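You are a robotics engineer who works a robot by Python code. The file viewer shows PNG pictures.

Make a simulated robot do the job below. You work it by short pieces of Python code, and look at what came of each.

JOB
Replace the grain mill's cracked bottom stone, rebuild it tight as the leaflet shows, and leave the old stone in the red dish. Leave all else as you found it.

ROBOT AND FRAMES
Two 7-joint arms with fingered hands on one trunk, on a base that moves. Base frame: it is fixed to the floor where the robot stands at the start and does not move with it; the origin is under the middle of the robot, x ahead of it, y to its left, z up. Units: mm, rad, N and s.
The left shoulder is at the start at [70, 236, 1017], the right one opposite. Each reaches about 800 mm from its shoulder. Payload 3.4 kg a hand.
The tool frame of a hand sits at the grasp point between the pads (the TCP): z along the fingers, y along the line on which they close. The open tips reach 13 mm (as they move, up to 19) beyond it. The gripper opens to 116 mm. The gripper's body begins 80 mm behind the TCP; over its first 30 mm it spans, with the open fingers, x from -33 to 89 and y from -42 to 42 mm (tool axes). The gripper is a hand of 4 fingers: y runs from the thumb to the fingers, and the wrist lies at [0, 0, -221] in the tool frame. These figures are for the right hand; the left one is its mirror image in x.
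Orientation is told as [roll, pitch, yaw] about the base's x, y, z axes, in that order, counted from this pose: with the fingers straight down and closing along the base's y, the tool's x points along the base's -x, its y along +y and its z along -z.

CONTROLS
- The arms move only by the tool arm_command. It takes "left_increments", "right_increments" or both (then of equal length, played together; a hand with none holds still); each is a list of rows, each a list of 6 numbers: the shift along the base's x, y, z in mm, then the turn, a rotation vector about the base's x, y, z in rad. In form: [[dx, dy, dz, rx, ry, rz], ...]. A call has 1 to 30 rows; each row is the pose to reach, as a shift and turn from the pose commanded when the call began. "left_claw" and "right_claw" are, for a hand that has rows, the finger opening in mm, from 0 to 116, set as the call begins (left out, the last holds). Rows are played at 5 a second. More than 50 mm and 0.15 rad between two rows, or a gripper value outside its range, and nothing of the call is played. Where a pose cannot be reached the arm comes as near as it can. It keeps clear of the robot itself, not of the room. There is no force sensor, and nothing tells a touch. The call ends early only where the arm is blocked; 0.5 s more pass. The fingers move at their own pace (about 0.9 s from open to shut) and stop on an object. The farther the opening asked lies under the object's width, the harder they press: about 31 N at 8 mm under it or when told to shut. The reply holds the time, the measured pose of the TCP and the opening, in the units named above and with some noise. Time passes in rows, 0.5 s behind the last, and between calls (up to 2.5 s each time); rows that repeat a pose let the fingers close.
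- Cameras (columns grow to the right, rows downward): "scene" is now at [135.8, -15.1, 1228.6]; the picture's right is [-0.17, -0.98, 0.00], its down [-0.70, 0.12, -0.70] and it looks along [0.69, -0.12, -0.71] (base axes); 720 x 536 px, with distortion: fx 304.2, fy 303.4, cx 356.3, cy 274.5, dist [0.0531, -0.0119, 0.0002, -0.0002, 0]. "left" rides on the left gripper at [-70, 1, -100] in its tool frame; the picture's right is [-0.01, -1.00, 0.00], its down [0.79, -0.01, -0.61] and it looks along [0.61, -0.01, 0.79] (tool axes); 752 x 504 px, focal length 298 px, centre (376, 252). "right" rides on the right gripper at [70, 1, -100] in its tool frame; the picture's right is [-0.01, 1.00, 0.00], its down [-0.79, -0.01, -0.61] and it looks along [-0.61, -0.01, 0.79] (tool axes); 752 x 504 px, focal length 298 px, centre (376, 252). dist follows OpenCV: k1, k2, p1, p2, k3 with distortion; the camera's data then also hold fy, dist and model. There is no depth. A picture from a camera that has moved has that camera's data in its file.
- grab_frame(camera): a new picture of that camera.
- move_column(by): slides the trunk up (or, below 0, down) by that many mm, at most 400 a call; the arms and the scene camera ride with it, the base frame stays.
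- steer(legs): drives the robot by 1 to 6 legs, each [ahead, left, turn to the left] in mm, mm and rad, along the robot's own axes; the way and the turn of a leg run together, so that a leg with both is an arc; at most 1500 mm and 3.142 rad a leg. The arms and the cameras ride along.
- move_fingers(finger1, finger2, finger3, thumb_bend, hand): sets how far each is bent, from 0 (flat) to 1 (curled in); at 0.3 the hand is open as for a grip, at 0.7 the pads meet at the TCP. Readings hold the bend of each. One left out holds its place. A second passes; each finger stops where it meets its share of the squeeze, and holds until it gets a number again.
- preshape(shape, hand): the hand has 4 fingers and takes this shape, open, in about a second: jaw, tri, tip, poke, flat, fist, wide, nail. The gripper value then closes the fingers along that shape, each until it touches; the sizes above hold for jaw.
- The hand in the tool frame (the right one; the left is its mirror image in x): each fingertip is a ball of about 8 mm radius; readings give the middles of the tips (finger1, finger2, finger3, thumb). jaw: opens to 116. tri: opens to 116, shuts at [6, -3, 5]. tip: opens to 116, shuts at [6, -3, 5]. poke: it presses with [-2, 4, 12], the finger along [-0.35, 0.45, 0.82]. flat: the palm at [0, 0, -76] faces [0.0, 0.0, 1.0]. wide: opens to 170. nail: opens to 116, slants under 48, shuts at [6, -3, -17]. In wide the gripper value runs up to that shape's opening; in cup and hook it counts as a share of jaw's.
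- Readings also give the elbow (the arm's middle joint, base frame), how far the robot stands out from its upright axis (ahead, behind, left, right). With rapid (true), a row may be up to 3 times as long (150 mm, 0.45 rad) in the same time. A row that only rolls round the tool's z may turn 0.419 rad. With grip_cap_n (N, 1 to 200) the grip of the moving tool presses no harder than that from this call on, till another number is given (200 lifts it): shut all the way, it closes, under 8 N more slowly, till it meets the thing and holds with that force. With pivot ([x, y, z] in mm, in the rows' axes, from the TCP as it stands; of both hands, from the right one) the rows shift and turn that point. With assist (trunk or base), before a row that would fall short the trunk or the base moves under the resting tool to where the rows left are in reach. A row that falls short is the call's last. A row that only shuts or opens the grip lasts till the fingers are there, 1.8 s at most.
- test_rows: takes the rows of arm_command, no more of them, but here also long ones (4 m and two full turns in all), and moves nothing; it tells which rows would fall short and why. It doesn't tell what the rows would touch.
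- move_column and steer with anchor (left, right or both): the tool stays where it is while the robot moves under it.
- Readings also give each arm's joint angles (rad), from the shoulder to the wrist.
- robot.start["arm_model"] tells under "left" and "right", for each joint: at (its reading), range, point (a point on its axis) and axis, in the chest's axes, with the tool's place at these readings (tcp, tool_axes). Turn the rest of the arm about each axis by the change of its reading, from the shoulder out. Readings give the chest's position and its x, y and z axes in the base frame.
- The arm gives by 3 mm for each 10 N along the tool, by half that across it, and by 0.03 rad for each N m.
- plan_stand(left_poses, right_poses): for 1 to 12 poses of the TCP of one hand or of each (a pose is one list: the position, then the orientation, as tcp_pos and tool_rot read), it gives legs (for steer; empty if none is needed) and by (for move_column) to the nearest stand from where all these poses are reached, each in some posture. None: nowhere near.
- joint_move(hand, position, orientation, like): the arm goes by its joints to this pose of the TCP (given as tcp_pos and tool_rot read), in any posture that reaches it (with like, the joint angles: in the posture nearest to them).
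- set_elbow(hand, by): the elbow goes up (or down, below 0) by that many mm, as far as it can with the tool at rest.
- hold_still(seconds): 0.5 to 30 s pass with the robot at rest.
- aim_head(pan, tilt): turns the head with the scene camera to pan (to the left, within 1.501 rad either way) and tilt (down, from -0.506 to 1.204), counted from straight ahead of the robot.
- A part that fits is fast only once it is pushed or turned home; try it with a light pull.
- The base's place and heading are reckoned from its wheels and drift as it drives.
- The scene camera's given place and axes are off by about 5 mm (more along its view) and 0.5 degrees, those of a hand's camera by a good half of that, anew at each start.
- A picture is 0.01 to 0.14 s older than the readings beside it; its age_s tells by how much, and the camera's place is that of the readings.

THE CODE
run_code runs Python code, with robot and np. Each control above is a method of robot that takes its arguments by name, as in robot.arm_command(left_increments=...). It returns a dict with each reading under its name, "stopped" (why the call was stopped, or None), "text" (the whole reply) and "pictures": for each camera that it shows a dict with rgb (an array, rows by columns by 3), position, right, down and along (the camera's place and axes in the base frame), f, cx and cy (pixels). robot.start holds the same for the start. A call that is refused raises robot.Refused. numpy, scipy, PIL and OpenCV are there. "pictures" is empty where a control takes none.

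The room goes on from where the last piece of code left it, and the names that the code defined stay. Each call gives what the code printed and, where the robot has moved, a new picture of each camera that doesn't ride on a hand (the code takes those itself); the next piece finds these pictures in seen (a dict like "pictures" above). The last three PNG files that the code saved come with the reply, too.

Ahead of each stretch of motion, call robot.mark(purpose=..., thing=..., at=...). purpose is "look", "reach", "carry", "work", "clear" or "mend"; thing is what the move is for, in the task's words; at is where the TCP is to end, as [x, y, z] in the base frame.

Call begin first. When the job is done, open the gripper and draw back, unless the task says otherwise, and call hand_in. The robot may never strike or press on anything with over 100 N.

Request:
begin()

```text
The code runs in /workdir/runs/start0.
clock: 0.0
left_tcp_pos: [504.4, 186.8, 1150.3]
left_tool_rot: [0.0, 0.001, 0.0]
left_gripper_width: 115.9
left_shape: jaw
left_bend: [0.3, 0.3, 0.3, 0.3]
left_fingertips: [[-18.7, 66.2, 5.2], [19.2, 65.9, 5.2], [19.0, -66.2, 4.5], [-19.1, -65.6, 5.4]]
left_joint angles: [2.499, 0.209, -2.257, 0.716, -0.681, 2.009, -1.187]
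left_elbow: [247.5, 269.5, 1224.5]
right_tcp_pos: [429.2, -203.5, 1100.6]
right_tool_rot: [0.0, 0.001, 0.0]
right_gripper_width: 115.7
right_shape: jaw
right_bend: [0.3, 0.3, 0.3, 0.3]
right_fingertips: [[18.2, 66.7, 5.0], [-18.7, 66.3, 4.9], [-18.6, -66.0, 5.0], [19.0, -66.7, 5.2]]
right_joint angles: [2.377, 0.691, -1.707, 1.449, 2.166, -2.011, -0.721]
right_elbow: [232.0, -388.7, 1180.8]
trunk travel left (down, up): [-524.0, 416.0]
robot x, y, heading: [0.2, -0.1, 0.0]
stands out: [599.0, 263.0, 346.0, 458.0]
chest position: [2.8, -1.2, 1016.9]
chest axes: [[1.0, 0.0, -0.0027], [0.0, 1.0, 0.0004], [0.0027, -0.0004, 1.0]]
head pan, tilt: [-0.176, 0.787]
at 0 s; pictures: scene
```

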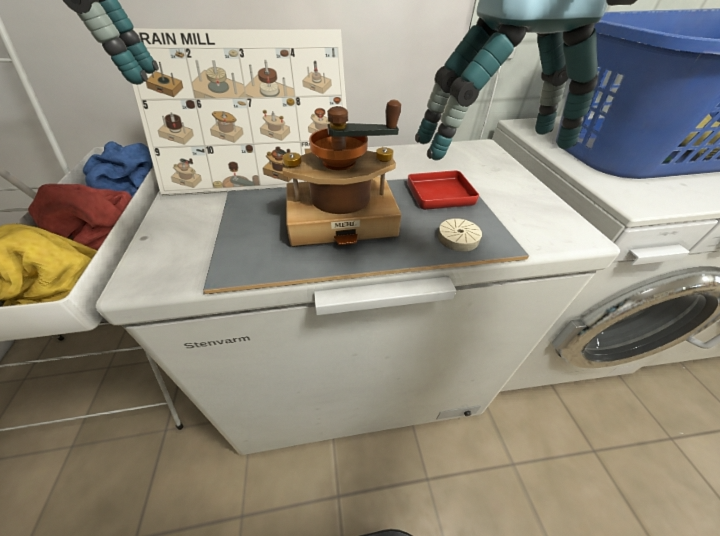

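```python
from PIL import Image
import cv2, os
print(os.getcwd())
print(robot.start.keys())
print(robot.start['arm_model'])
def save(p,name,crop=None,scale=1):
    a=p['rgb'] if isinstance(p,dict) else p
    im=Image.fromarray(a.astype(np.uint8))
    if crop: im=im.crop(crop)
    if scale!=1: im=im.resize((int(im.width*scale),int(im.height*scale)),Image.BICUBIC)
    im.save(name)
P={}
for c in ['scene','left','right']:
    r=robot.grab_frame(camera=c)
    P[c]=r['pictures'][c]
    print(c,{k:v for k,v in P[c].items() if k!='rgb'})
save(P['scene'],'a.png',(120,20,400,210),4)
save(P['left'],'l.png',None,1.5)
save(P['right'],'r.png',None,1.5)
```

```text
/workdir/runs/start0
dict_keys(['stopped', 'text', 'clock', 'left_tcp_pos', 'left_tool_rot', 'left_gripper_width', 'left_shape', 'left_bend', 'left_fingertips', 'left_joint angles', 'left_elbow', 'right_tcp_pos', 'right_tool_rot', 'right_gripper_width', 'right_shape', 'right_bend', 'right_fingertips', 'right_joint angles', 'right_elbow', 'trunk travel left (down, up)', 'robot x, y, heading', 'stands out', 'chest position', 'chest axes', 'head pan, tilt', 'pictures', 'arm_model'])
{'left': {'at': [2.49861, 0.20944, -2.25723, 0.71541, -0.6812, 2.00818, -1.18613], 'range': [[-1.15192, 2.96706], [-0.40143, 2.56563], [-2.56563, 2.56563], [0.03491, 2.51327], [-2.86234, 2.86234], [-2.00713, 2.00713], [-3.00197, 3.00197]], 'point': [[67.2, 169.5, 0.2], [67.2, 236.4, 0.2], [115.2, 253.5, 64.5], [244.4, 271.7, 207.6], [323.6, 259.0, 269.3], [496.4, 189.0, 357.7], [496.7, 189.0, 302.7]], 'axis': [[0.0, -1.0, 0.0004], [-0.8019, 0.0002, 0.5974], [-0.5844, -0.2082, -0.7843], [0.5416, 0.6197, -0.568], [-0.8375, 0.3392, -0.4285], [0.3748, 0.9271, 0.0013], [-0.0054, 0.0008, 1.0]], 'slides': [False, False, False, False, False, False, False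], 'tcp': [497.7, 188.9, 136.3], 'tool_axes': [[-1.0, -0.0005, -0.0054], [-0.0005, 1.0, -0.0008], [0.0054, -0.0008, -1.0]]}, 'right': {'at': [2.37714, 0.69098, -1.70711, 1.44827, 2.1656, -2.01079, -0.72047], 'range': [[-1.15192, 2.96706], [-0.40143, 2.56563], [-2.56563, 2.56563], [0.03491, 2.51327], [-2.86234, 2.86234], [-2.00713, 2.00713], [-3.00197, 3.00197]], 'point': [[67.2, -168.8, 0.3], [67.2, -235.7, 0.4], [110.8, -288.0, 46.1], [228.0, -388.1, 163.4], [299.0, -342.8, 219.6], [421.8, -202.5, 308.0], [422.1, -202.5, 253.0]], 'axis': [[0.0, -1.0, 0.0004], [0.7237, -0.0002, -0.6902], [0.5319, -0.637, 0.5579], [-0.6572, 0.105, 0.7464], [0.5951, 0.68, 0.4283], [0.7514, -0.6598, 0.0037], [0.0045, -0.0004, -1.0]], 'slides': [False, False, False, False, False, False, False], 'tcp': [422.9, -202.6, 86.5], 'tool_axes': [[-1.0, 0.0001, -0.0045], [0.0001, 1.0, -0.0004], [0.0045, -0.0004, -1.0]]}}
scene {'position': array([ 135.8,  -15.1, 1228.6]), 'right': array([-1.748e-01, -9.846e-01,  1.000e-04]), 'down': array([-0.6995,  0.1241, -0.7038]), 'along': array([ 0.693 , -0.1231, -0.7104]), 'f': 304.2, 'cx': 356.3, 'cy': 274.5, 'fy': 303.4, 'dist': array([ 0.0531, -0.0119,  0.0002, -0.0002,  0.    ]), 'model': 'radial', 'age_s': 0.019}
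left {'position': array([ 573.1,  189.4, 1249.5]), 'right': array([ 9.8e-03, -1.0e+00, -1.0e-04]), 'down': array([-0.795 , -0.0078,  0.6065]), 'along': array([-0.6065, -0.0058, -0.7951]), 'f': 298.1, 'cx': 376.0, 'cy': 252.0, 'age_s': 0.024}
right {'position': array([ 360.8, -202.5, 1201.4]), 'right': array([1.09e-02, 1.00e+00, 1.00e-04]), 'down': array([ 0.7953, -0.0087,  0.6061]), 'along': array([ 0.6061, -0.0066, -0.7954]), 'f': 298.1, 'cx': 376.0, 'cy': 252.0, 'age_s': 0.028}
at 0 s; pictures: a.png, l.png, r.png
```

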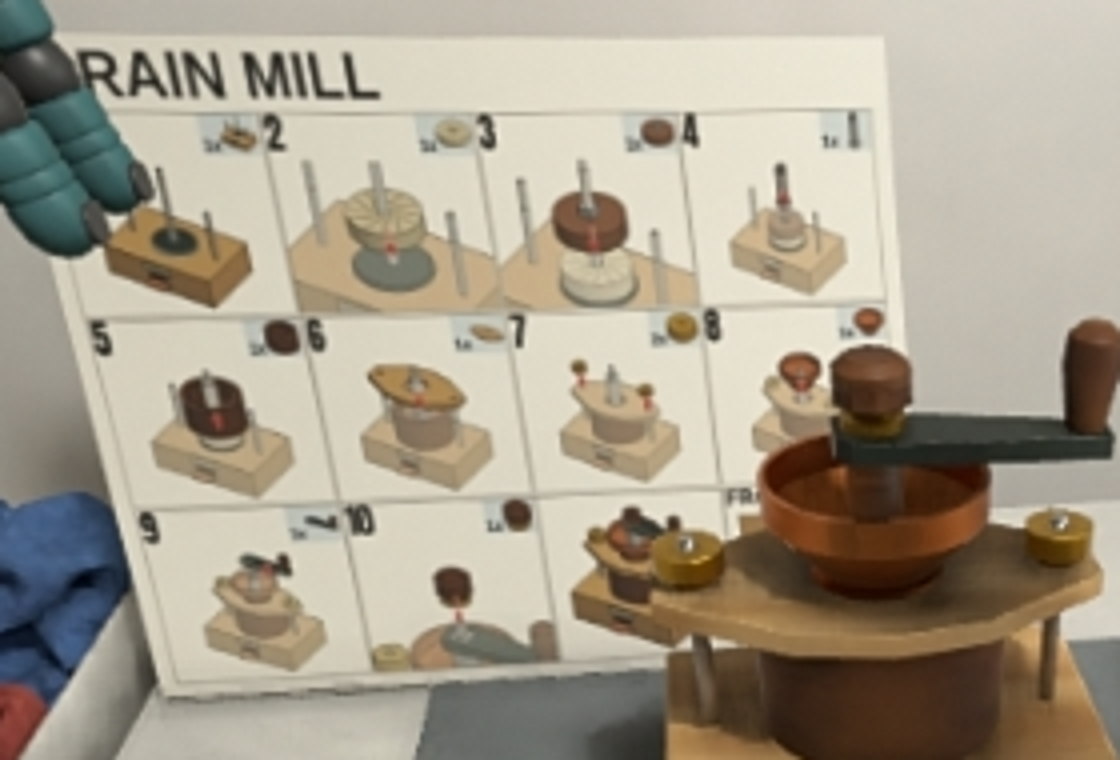

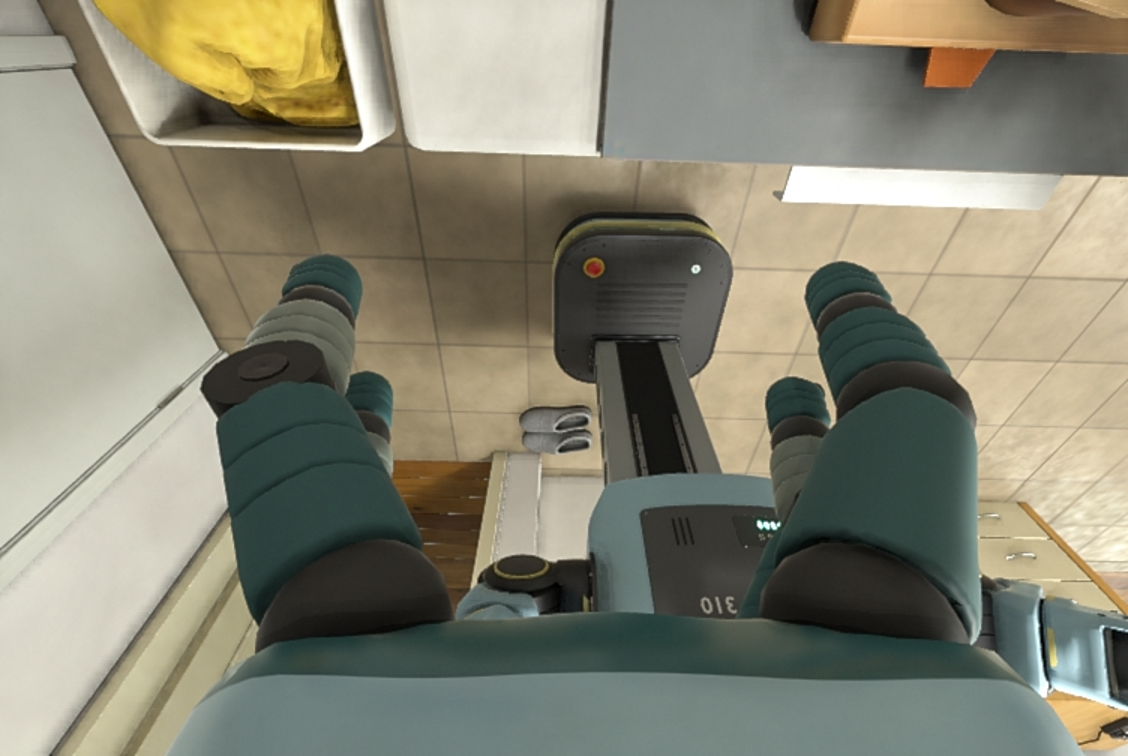

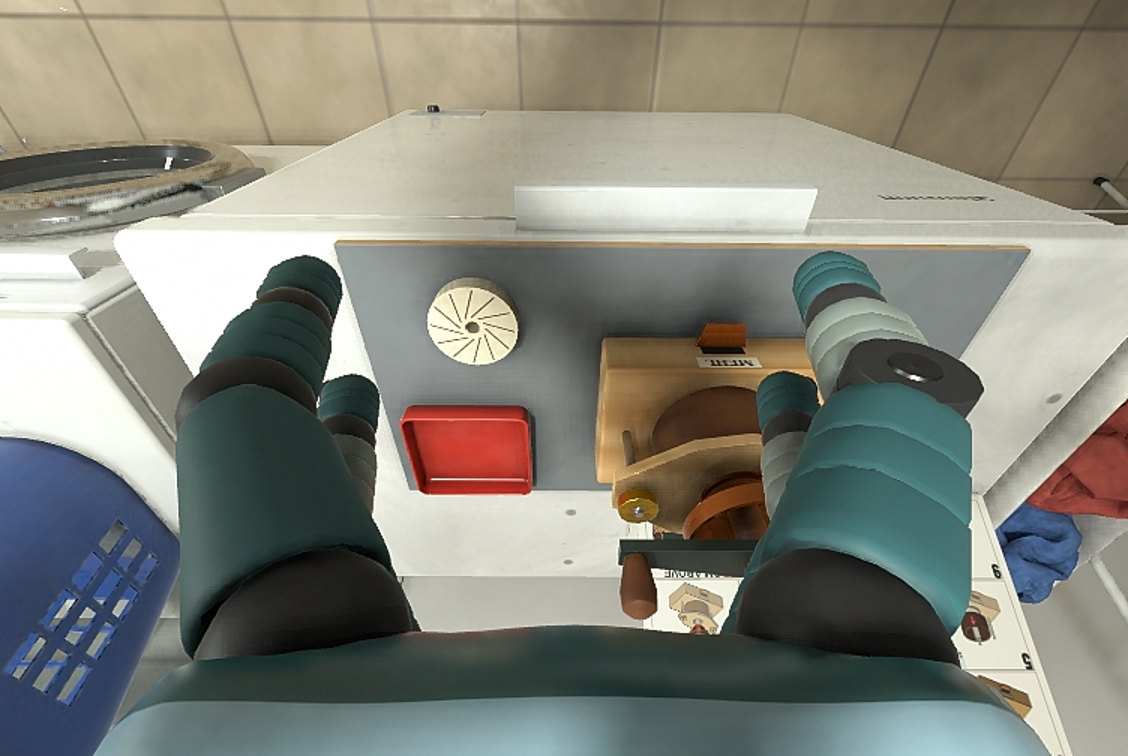

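```python
def avg(c,n=8):
    fr=[]
    for i in range(n):
        p=robot.grab_frame(camera=c)['pictures'][c]
        fr.append(p['rgb'].astype(float))
    p=dict(p); p['rgb']=np.mean(fr,0)
    return p
S0=avg('scene',10); R0=avg('right',10)
save(S0,'a.png',(270,85,430,260),6)
save(S0,'b.png',(130,40,350,200),6)
save(R0,'c.png',(250,150,560,440),4)
print(robot.start['text'])
```

```text
clock: 0.0
left_tcp_pos: [504.4, 186.8, 1150.3]
left_tool_rot: [0.0, 0.001, 0.0]
left_gripper_width: 115.9
left_shape: jaw
left_bend: [0.3, 0.3, 0.3, 0.3]
left_fingertips: [[-18.7, 66.2, 5.2], [19.2, 65.9, 5.2], [19.0, -66.2, 4.5], [-19.1, -65.6, 5.4]]
left_joint angles: [2.499, 0.209, -2.257, 0.716, -0.681, 2.009, -1.187]
left_elbow: [247.5, 269.5, 1224.5]
right_tcp_pos: [429.2, -203.5, 1100.6]
right_tool_rot: [0.0, 0.001, 0.0]
right_gripper_width: 115.7
right_shape: jaw
right_bend: [0.3, 0.3, 0.3, 0.3]
right_fingertips: [[18.2, 66.7, 5.0], [-18.7, 66.3, 4.9], [-18.6, -66.0, 5.0], [19.0, -66.7, 5.2]]
right_joint angles: [2.377, 0.691, -1.707, 1.449, 2.166, -2.011, -0.721]
right_elbow: [232.0, -388.7, 1180.8]
trunk travel left (down, up): [-524.0, 416.0]
robot x, y, heading: [0.2, -0.1, 0.0]
stands out: [599.0, 263.0, 346.0, 458.0]
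chest position: [2.8, -1.2, 1016.9]
chest axes: [[1.0, 0.0, -0.0027], [0.0, 1.0, 0.0004], [0.0027, -0.0004, 1.0]]
head pan, tilt: [-0.176, 0.787]
at 0 s; pictures: a.png, b.png, c.png
```

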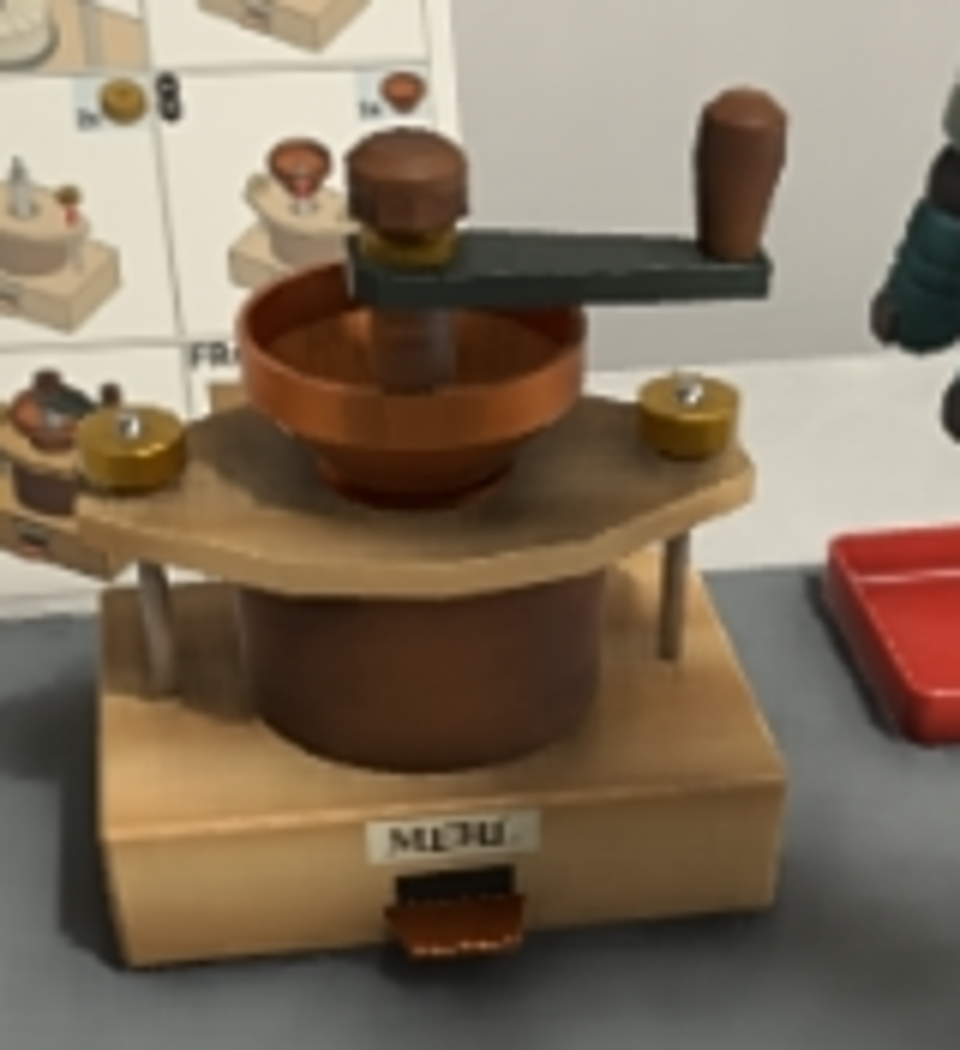

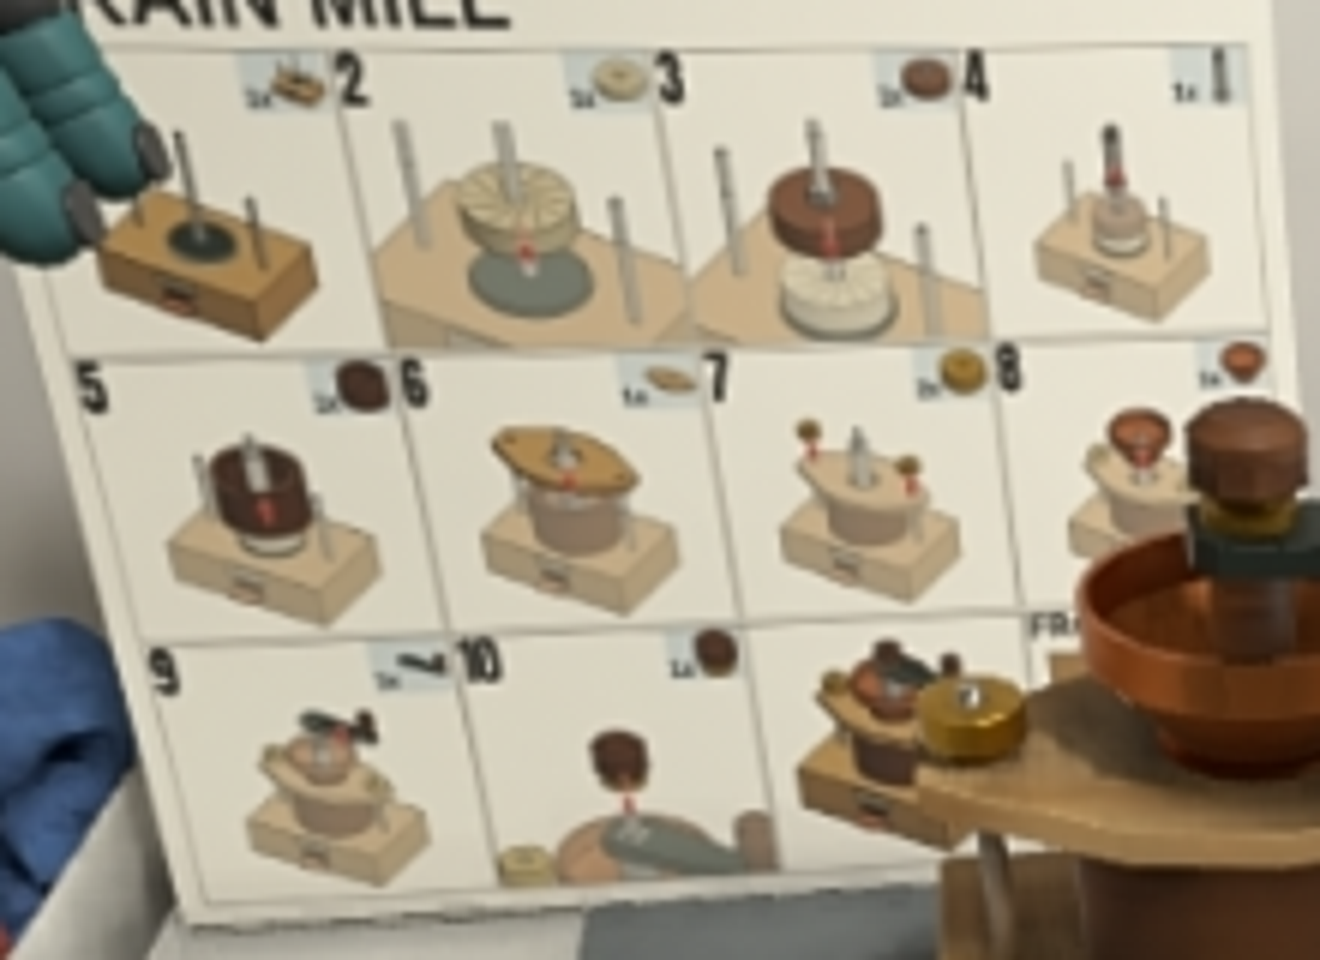

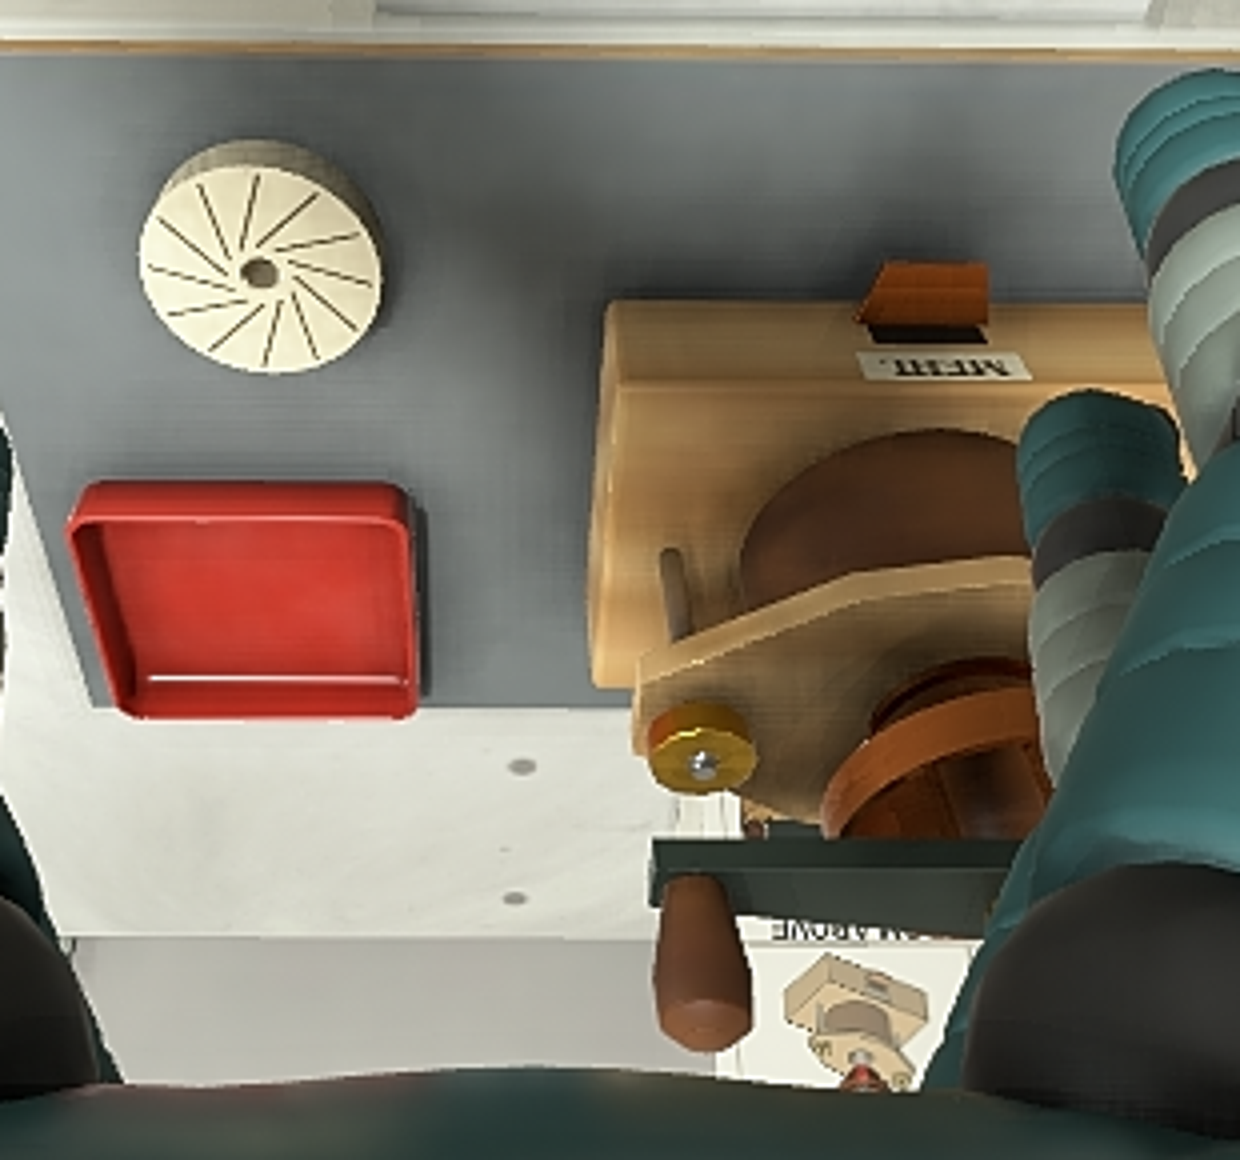

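```python
def ray(p,u,v):
    f=p['f']; fy=p.get('fy',f)
    if 'dist' in p and p['dist'] is not None:
        K=np.array([[f,0,p['cx']],[0,fy,p['cy']],[0,0,1]])
        x,y=cv2.undistortPoints(np.array([[[u,v]]],float),K,np.array(p['dist'],float))[0,0]
    else:
        x=(u-p['cx'])/f; y=(v-p['cy'])/fy
    d=np.array(p['along'])+x*np.array(p['right'])+y*np.array(p['down'])
    return np.array(p['position'],float), d/np.linalg.norm(d)
def proj(p,X):
    X=np.atleast_2d(np.array(X,float))-p['position']
    z=X@p['along']; x=X@p['right']/z; y=X@p['down']/z
    if 'dist' in p and p['dist'] is not None:
        k1,k2,p1,p2,k3=p['dist']; r2=x*x+y*y
        k=1+k1*r2+k2*r2*r2+k3*r2**3
        x,y=x*k+2*p1*x*y+p2*(r2+2*x*x), y*k+p1*(r2+2*y*y)+2*p2*x*y
    return np.stack([p['cx']+p['f']*x,p['cy']+p.get('fy',p['f'])*y],1)
def tri(*obs):
    A=np.zeros((3,3));b=np.zeros(3)
    rs=[ray(*o) for o in obs]
    for o,d in rs:
        M=np.eye(3)-np.outer(d,d);A+=M;b+=M@o
    X=np.linalg.solve(A,b)
    return X.round(1),[round(float(np.linalg.norm(np.cross(X-o,d))),1) for o,d in rs]
def onz(p,u,v,z):
    o,d=ray(p,u,v); return (o+d*(z-o[2])/d[2]).round(1)
sa=lambda u,v:(S0,270+u/6-0.5,85+v/6-0.5)
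rc=lambda u,v:(R0,250+u/4-0.5,150+v/4-0.5)
print('stud top R',tri(sa(688,382),rc(703,767)))
print('stud base R',tri(sa(668,657),rc(672,552)))
print('handle top',tri(sa(743,105),rc(705,1030)))
print('base top front R',tri(sa(785,778),rc(617,385)))
print('base bottom front R',tri(sa(775,903),rc(610,300)))
print('label',tri(sa(540,812),rc(865,379)))
print('stone hole',tri((S0,459.5,229.5),rc(259,272)))
print('mat front right',tri((S0,528,256),(R0,337/1.5,243/1.5)))
print('mat front left',tri((S0,204,290),(R0,1029/1.5,250/1.5)))
save(S0,'a.png',(390,150,550,280),6)
```

```text
stud top R (array([ 628.4, -151.8, 1011.1]), [3.6, 3.6])
stud base R (array([ 630. , -151.1,  926.6]), [2.1, 2.1])
handle top (array([ 629.2, -160.6, 1078.6]), [3.3, 3.3])
base top front R (array([ 566.4, -171.3,  922.2]), [1.7, 1.7])
base bottom front R (array([ 563.2, -171.2,  879.6]), [0.8, 0.8])
label (array([567.6, -98.5, 918.5]), [1.5, 1.5])
stone hole (array([ 544.3, -278.1,  891.9]), [0.7, 0.7])
mat front right (array([ 482.5, -379.7,  866.9]), [2.7, 2.7])
mat front left (array([499.9, 165.2, 860.5]), [2.6, 2.6])
at 0 s; pictures: a.png
```

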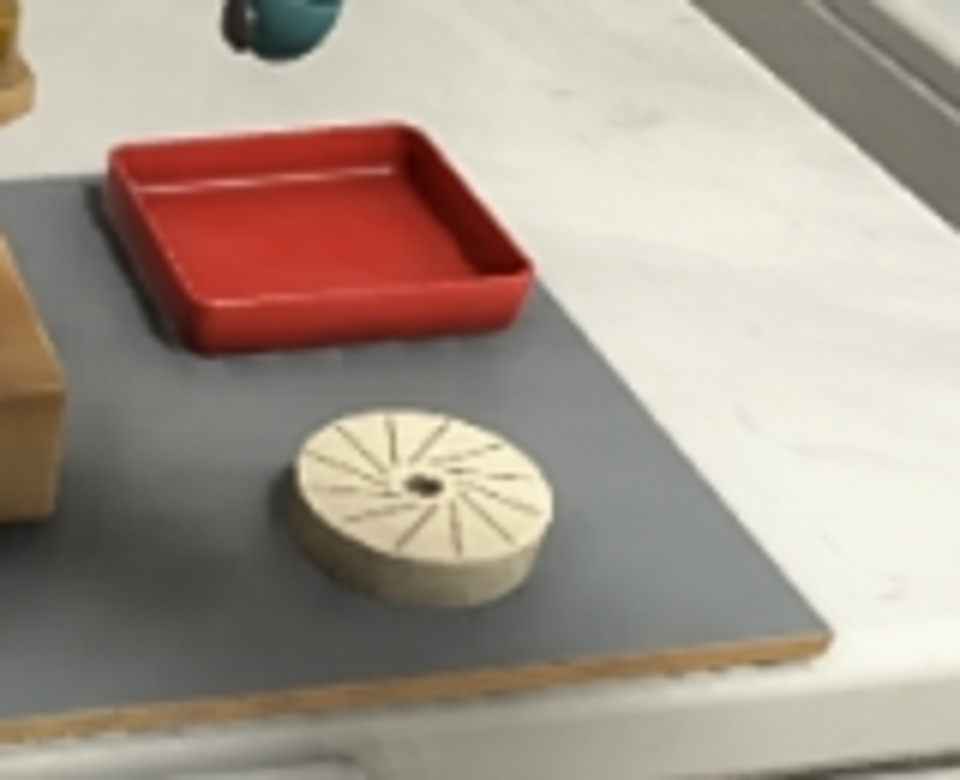

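```python
L0=avg('left',6)
print('stud L',onz(*sa(128,418),1011),'stud R',onz(*sa(688,382),1011))
print('base FL top',onz(*sa(103,838),922),'FR',onz(*sa(785,778),922),'BL',onz(*sa(103,590),922))
for n,uv in dict(matFL=(204,290),matFR=(528,256),matBL=(227,191),matBR=(470,176)).items(): print(n,onz(S0,*uv,870))
for n,uv in dict(frFL=(97,305),frFR=(619,252),frBR=(492,139),leafL=(161,194),leaf2=(285,187)).items(): print(n,onz(S0,*uv,864))
sb=lambda u,v:(S0,390+u/6-0.5,150+v/6-0.5)
for uv in [(110,150),(410,122),(535,265),(195,303)]: print('dish rim',onz(*sb(*uv),890))
print('base front',onz(L0,645/1.5,213/1.5,150),onz(L0,645/1.5,225/1.5,250))
print('handle',onz(L0,783/1.5,203/1.5,840),onz(L0,1040/1.5,208/1.5,840))
print('mat edge L',onz(L0,605/1.5,158/1.5,870),onz(L0,1128/1.5,175/1.5,870), 'mill FL',onz(L0,843/1.5,42/1.5,922))
from scipy.spatial.transform import Rotation as Rot
from scipy.optimize import least_squares
AM=robot.start['arm_model']
def fk(h,q):
    m=AM[h]; R=np.eye(3); t=np.zeros(3); pts=[]
    for i in range(7):
        a=np.array(m['axis'][i]);a=a/np.linalg.norm(a); p=np.array(m['point'][i])
        pts.append(R@p+t)
        Ri=Rot.from_rotvec(a*(q[i]-m['at'][i])).as_matrix()
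        t=t+R@(p-Ri@p); R=R@Ri
    return R@np.array(m['tcp'])+t, R@np.array(m['tool_axes']).T, pts
R00=np.diag([-1.,1,-1])
def Rt(rpy): return Rot.from_euler('xyz',rpy).as_matrix()@R00
for h in AM:
    pts=np.array(AM[h]['point']); print(h,np.linalg.norm(np.diff(pts,axis=0),axis=1))
poses_r=[[631,-80,1070,0,0,0],[631,-80,1150,0,0,0],[631,-80,935,0,0,0],[544,-278,885,0,0,0],[690,-290,890,0,0,0],[600,-430,880,0,0,0]]
poses_l=[[631,-80,1150,0,0,0],[631,-80,935,0,0,0],[550,100,885,0,0,0],[700,100,885,0,0,0],[600,230,885,0,0,0]]
print(robot.plan_stand(left_poses=poses_l,right_poses=poses_r))
```

```text
stud L [ 639.6    3.9 1011. ] stud R [ 636.3 -151.8 1011. ]
base FL top [573.6  26.6 922. ] FR [ 569.  -170.8  922. ] BL [714.6  23.8 922. ]
matFL [493.6 162.7 870. ]
matFR [ 478.2 -379.1  870. ]
matBL [796.5 162.  870. ]
matBR [ 767.1 -404.9  870. ]
frFL [495.9 313.7 864. ]
frFR [ 465.8 -543.9  864. ]
frBR [ 973.9 -567.9  864. ]
leafL [815.9 304.8 864. ]
leaf2 [805.1  35.4 864. ]
dish rim [ 765.5 -247.5  890. ]
dish rim [ 765.2 -368.3  890. ]
dish rim [ 656.9 -368.3  890. ]
dish rim [ 655.4 -244.6  890. ]
base front [237.1  -9.2 150. ] [241.4   5.7 250. ]
handle [457.9  -5.9 840. ] [ 455.8 -236.7  840. ]
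mat edge L [498.7 156.9 870. ] [ 490.4 -258.5  870. ] mill FL [572.3  26.1 922. ]
left [ 66.9         82.04206238 193.65301444 101.19693671 206.33564888
  55.00081818]
right [ 66.90007474  82.00451207 193.68825468 101.24983951 206.34555968
  55.00081818]
{'stopped': None, 'text': 'legs: [[150.0, -75.0, 0.0]]\nby: 200.0', 'legs': [[150.0, -75.0, 0.0]], 'by': 200.0, 'pictures': {}}
at 0 s; pictures: scene
```

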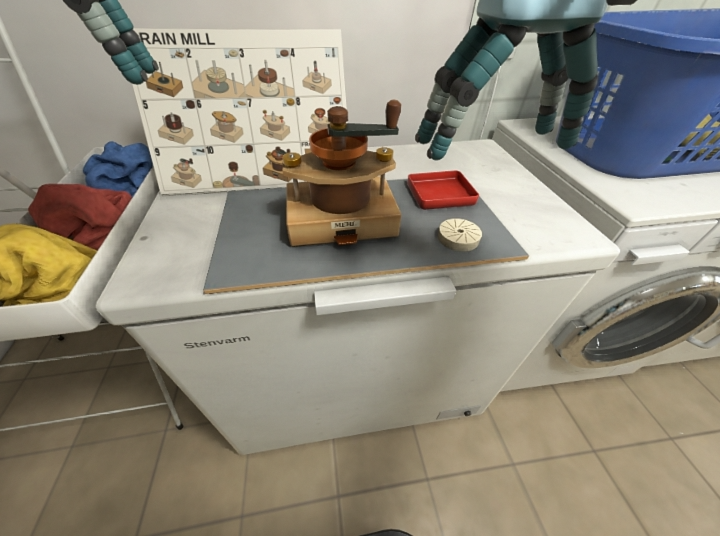

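```python
robot.mark(purpose='reach',thing='grain mill',at=[599,-278,1330])
r=robot.move_column(by=230); print(r['stopped'])
S1=avg('scene',6); R1=avg('right',4); L1=avg('left',4)
r=robot.steer(legs=[[165,-75,0]]); print(r['text'])
S2=avg('scene',8); R2=avg('right',6); L2=avg('left',6)
save(R2,'r.png',None,1.5); save(L2,'l.png',None,1.5); save(R1,'a.png',None,1.5)
```

```text
None
clock: 5.7
left_tcp_pos: [671.9, 114.3, 1381.8]
left_tool_rot: [0.0, 0.001, 0.002]
left_gripper_width: 115.9
left_shape: jaw
left_bend: [0.3, 0.3, 0.3, 0.3]
left_fingertips: [[-18.7, 66.2, 5.2], [19.2, 65.9, 5.2], [19.0, -66.2, 4.5], [-19.1, -65.6, 5.4]]
left_joint angles: [2.496, 0.202, -2.257, 0.698, -0.681, 2.018, -1.19]
left_elbow: [417.1, 195.3, 1452.9]
right_tcp_pos: [595.8, -278.2, 1331.0]
right_tool_rot: [0.0, 0.0, 0.001]
right_gripper_width: 115.7
right_shape: jaw
right_bend: [0.3, 0.3, 0.3, 0.3]
right_fingertips: [[18.2, 66.7, 5.0], [-18.7, 66.3, 4.9], [-18.6, -66.0, 5.0], [19.0, -66.7, 5.2]]
right_joint angles: [2.379, 0.689, -1.703, 1.443, 2.168, -2.016, -0.721]
right_elbow: [400.1, -463.4, 1407.8]
trunk travel left (down, up): [-752.0, 188.0]
robot x, y, heading: [172.8, -76.2, 0.0]
stands out: [598.0, 263.0, 344.0, 457.0]
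chest position: [171.4, -75.1, 1245.8]
chest axes: [[1.0, 0.001, -0.0017], [-0.001, 1.0, 0.0001], [0.0017, -0.0001, 1.0]]
head pan, tilt: [-0.176, 0.787]
at 6 s; pictures: scene, r.png, l.png, a.png
```

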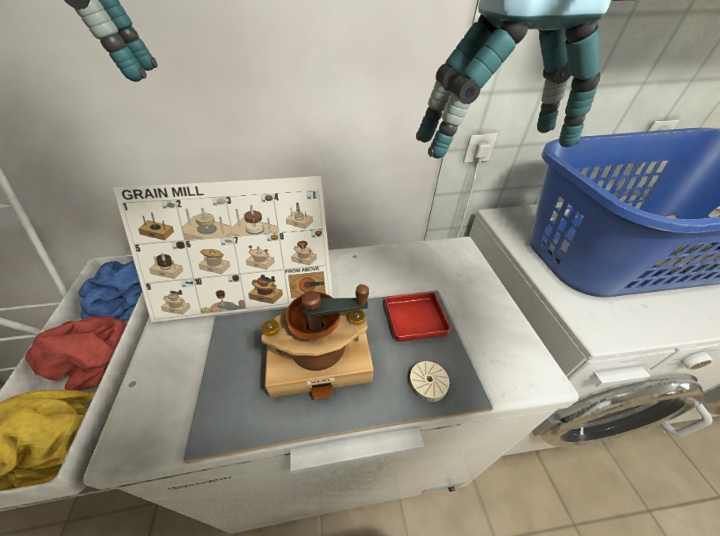

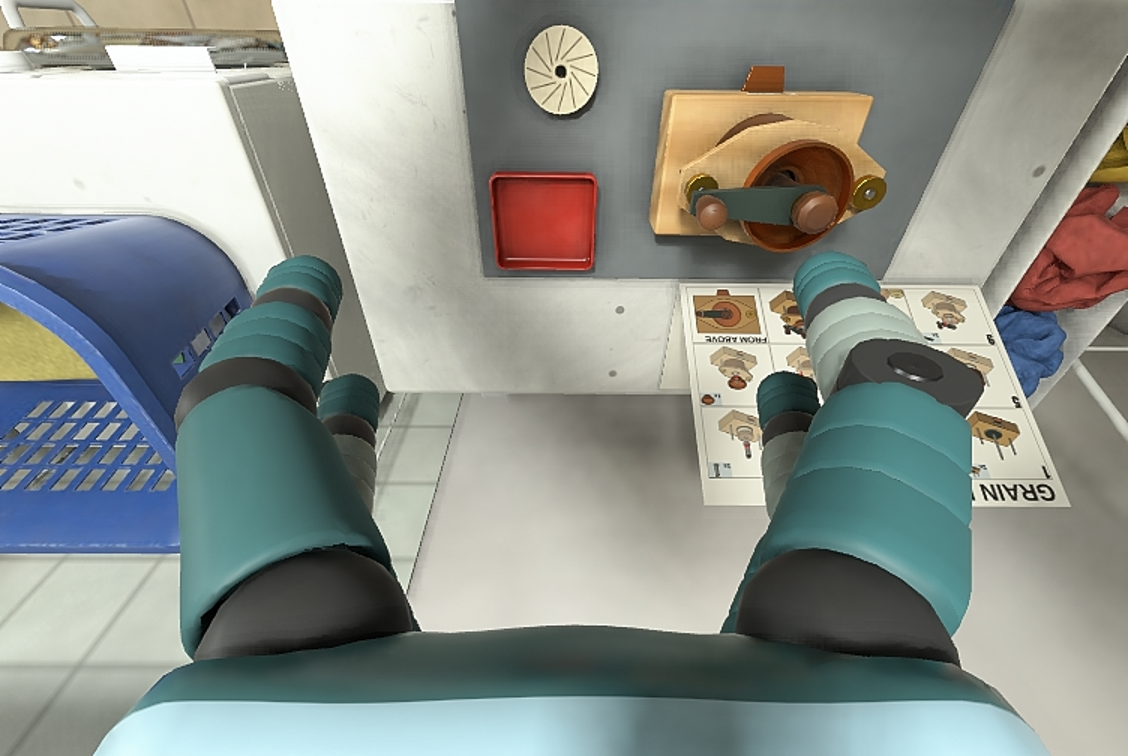

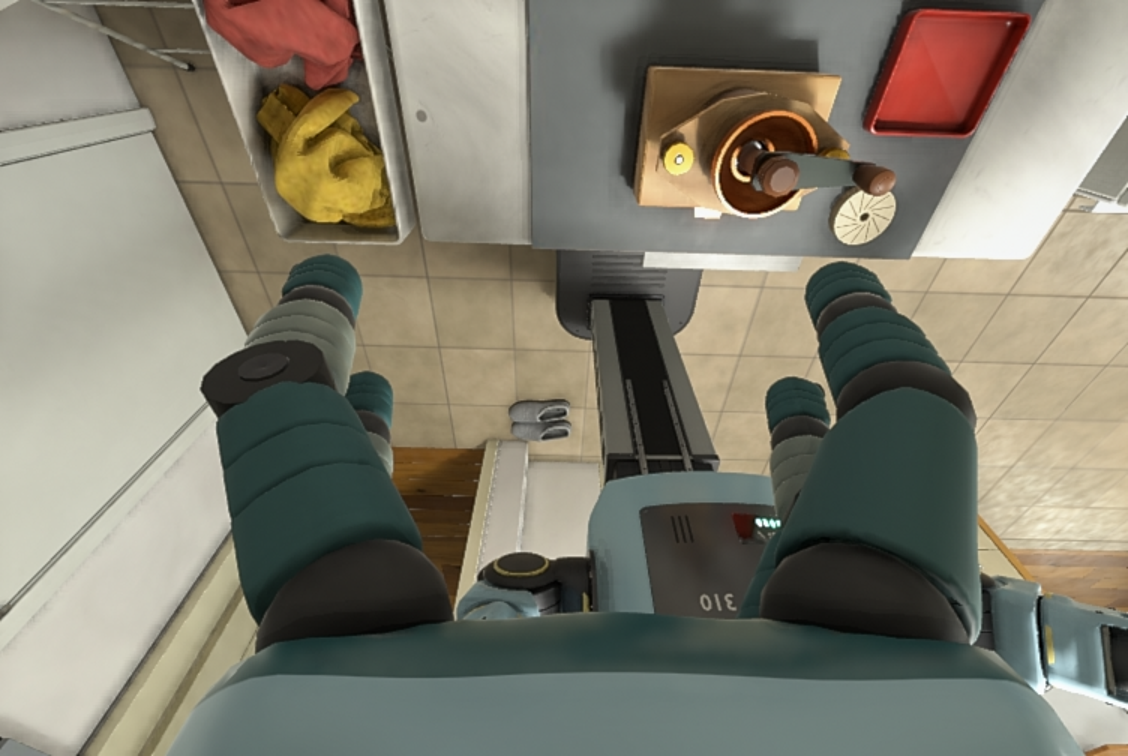

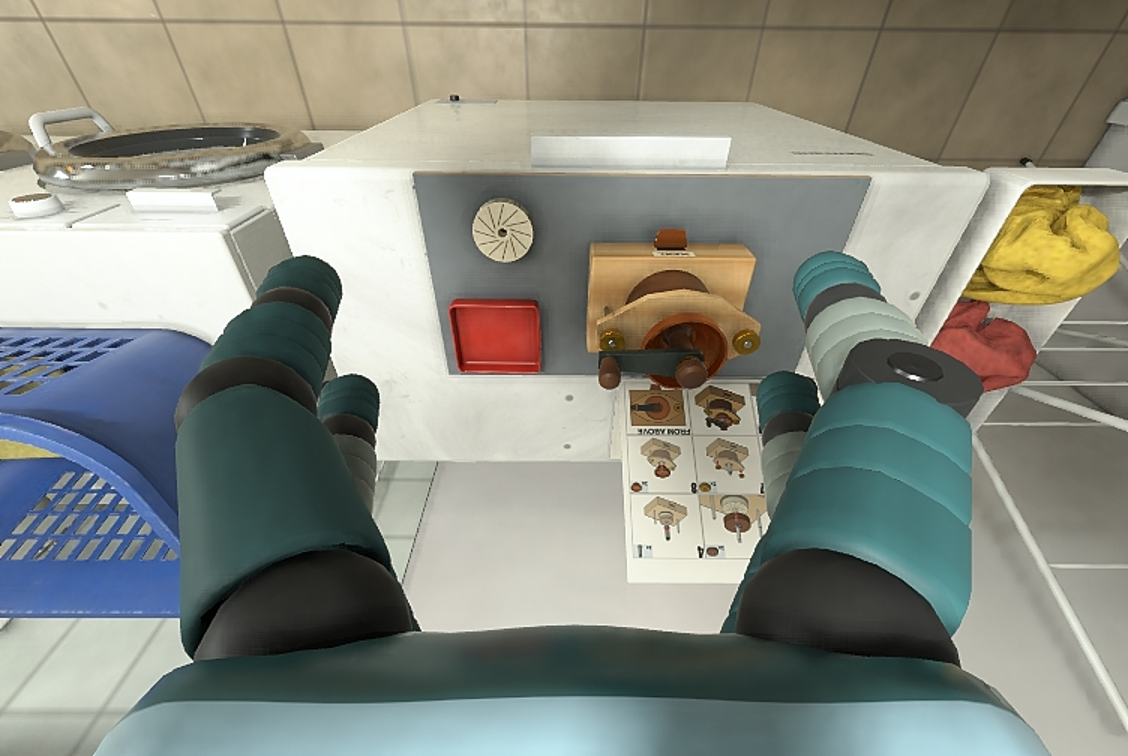

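```python
save(R2,'a.png',(420,30,610,230),6)
save(L2,'b.png',(415,30,615,175),6)
save(S2,'c.png',(245,260,405,410),7)
for p in (S2,R2,L2): print({k:v for k,v in p.items() if k!='rgb'})
```

```text
{'position': array([ 303.8,  -89.7, 1456.9]), 'right': array([-1.738e-01, -9.848e-01,  2.000e-04]), 'down': array([-0.6988,  0.1232, -0.7046]), 'along': array([ 0.6939, -0.1226, -0.7096]), 'f': 304.2, 'cx': 356.3, 'cy': 274.5, 'fy': 303.4, 'dist': array([ 0.0531, -0.0119,  0.0002, -0.0002,  0.    ]), 'model': 'radial', 'age_s': 0.019}
{'position': array([ 527.6, -276.9, 1432.4]), 'right': array([8.5e-03, 1.0e+00, 5.0e-04]), 'down': array([ 0.7961, -0.0071,  0.605 ]), 'along': array([ 0.605 , -0.0048, -0.7962]), 'f': 298.1, 'cx': 376.0, 'cy': 252.0, 'age_s': 0.027}
{'position': array([ 741. ,  115. , 1479.5]), 'right': array([ 1.180e-02, -9.999e-01,  9.000e-04]), 'down': array([-0.796 , -0.0088,  0.6052]), 'along': array([-0.6052, -0.0078, -0.796 ]), 'f': 298.1, 'cx': 376.0, 'cy': 252.0, 'age_s': 0.023}
at 6 s; pictures: a.png, b.png, c.png
```

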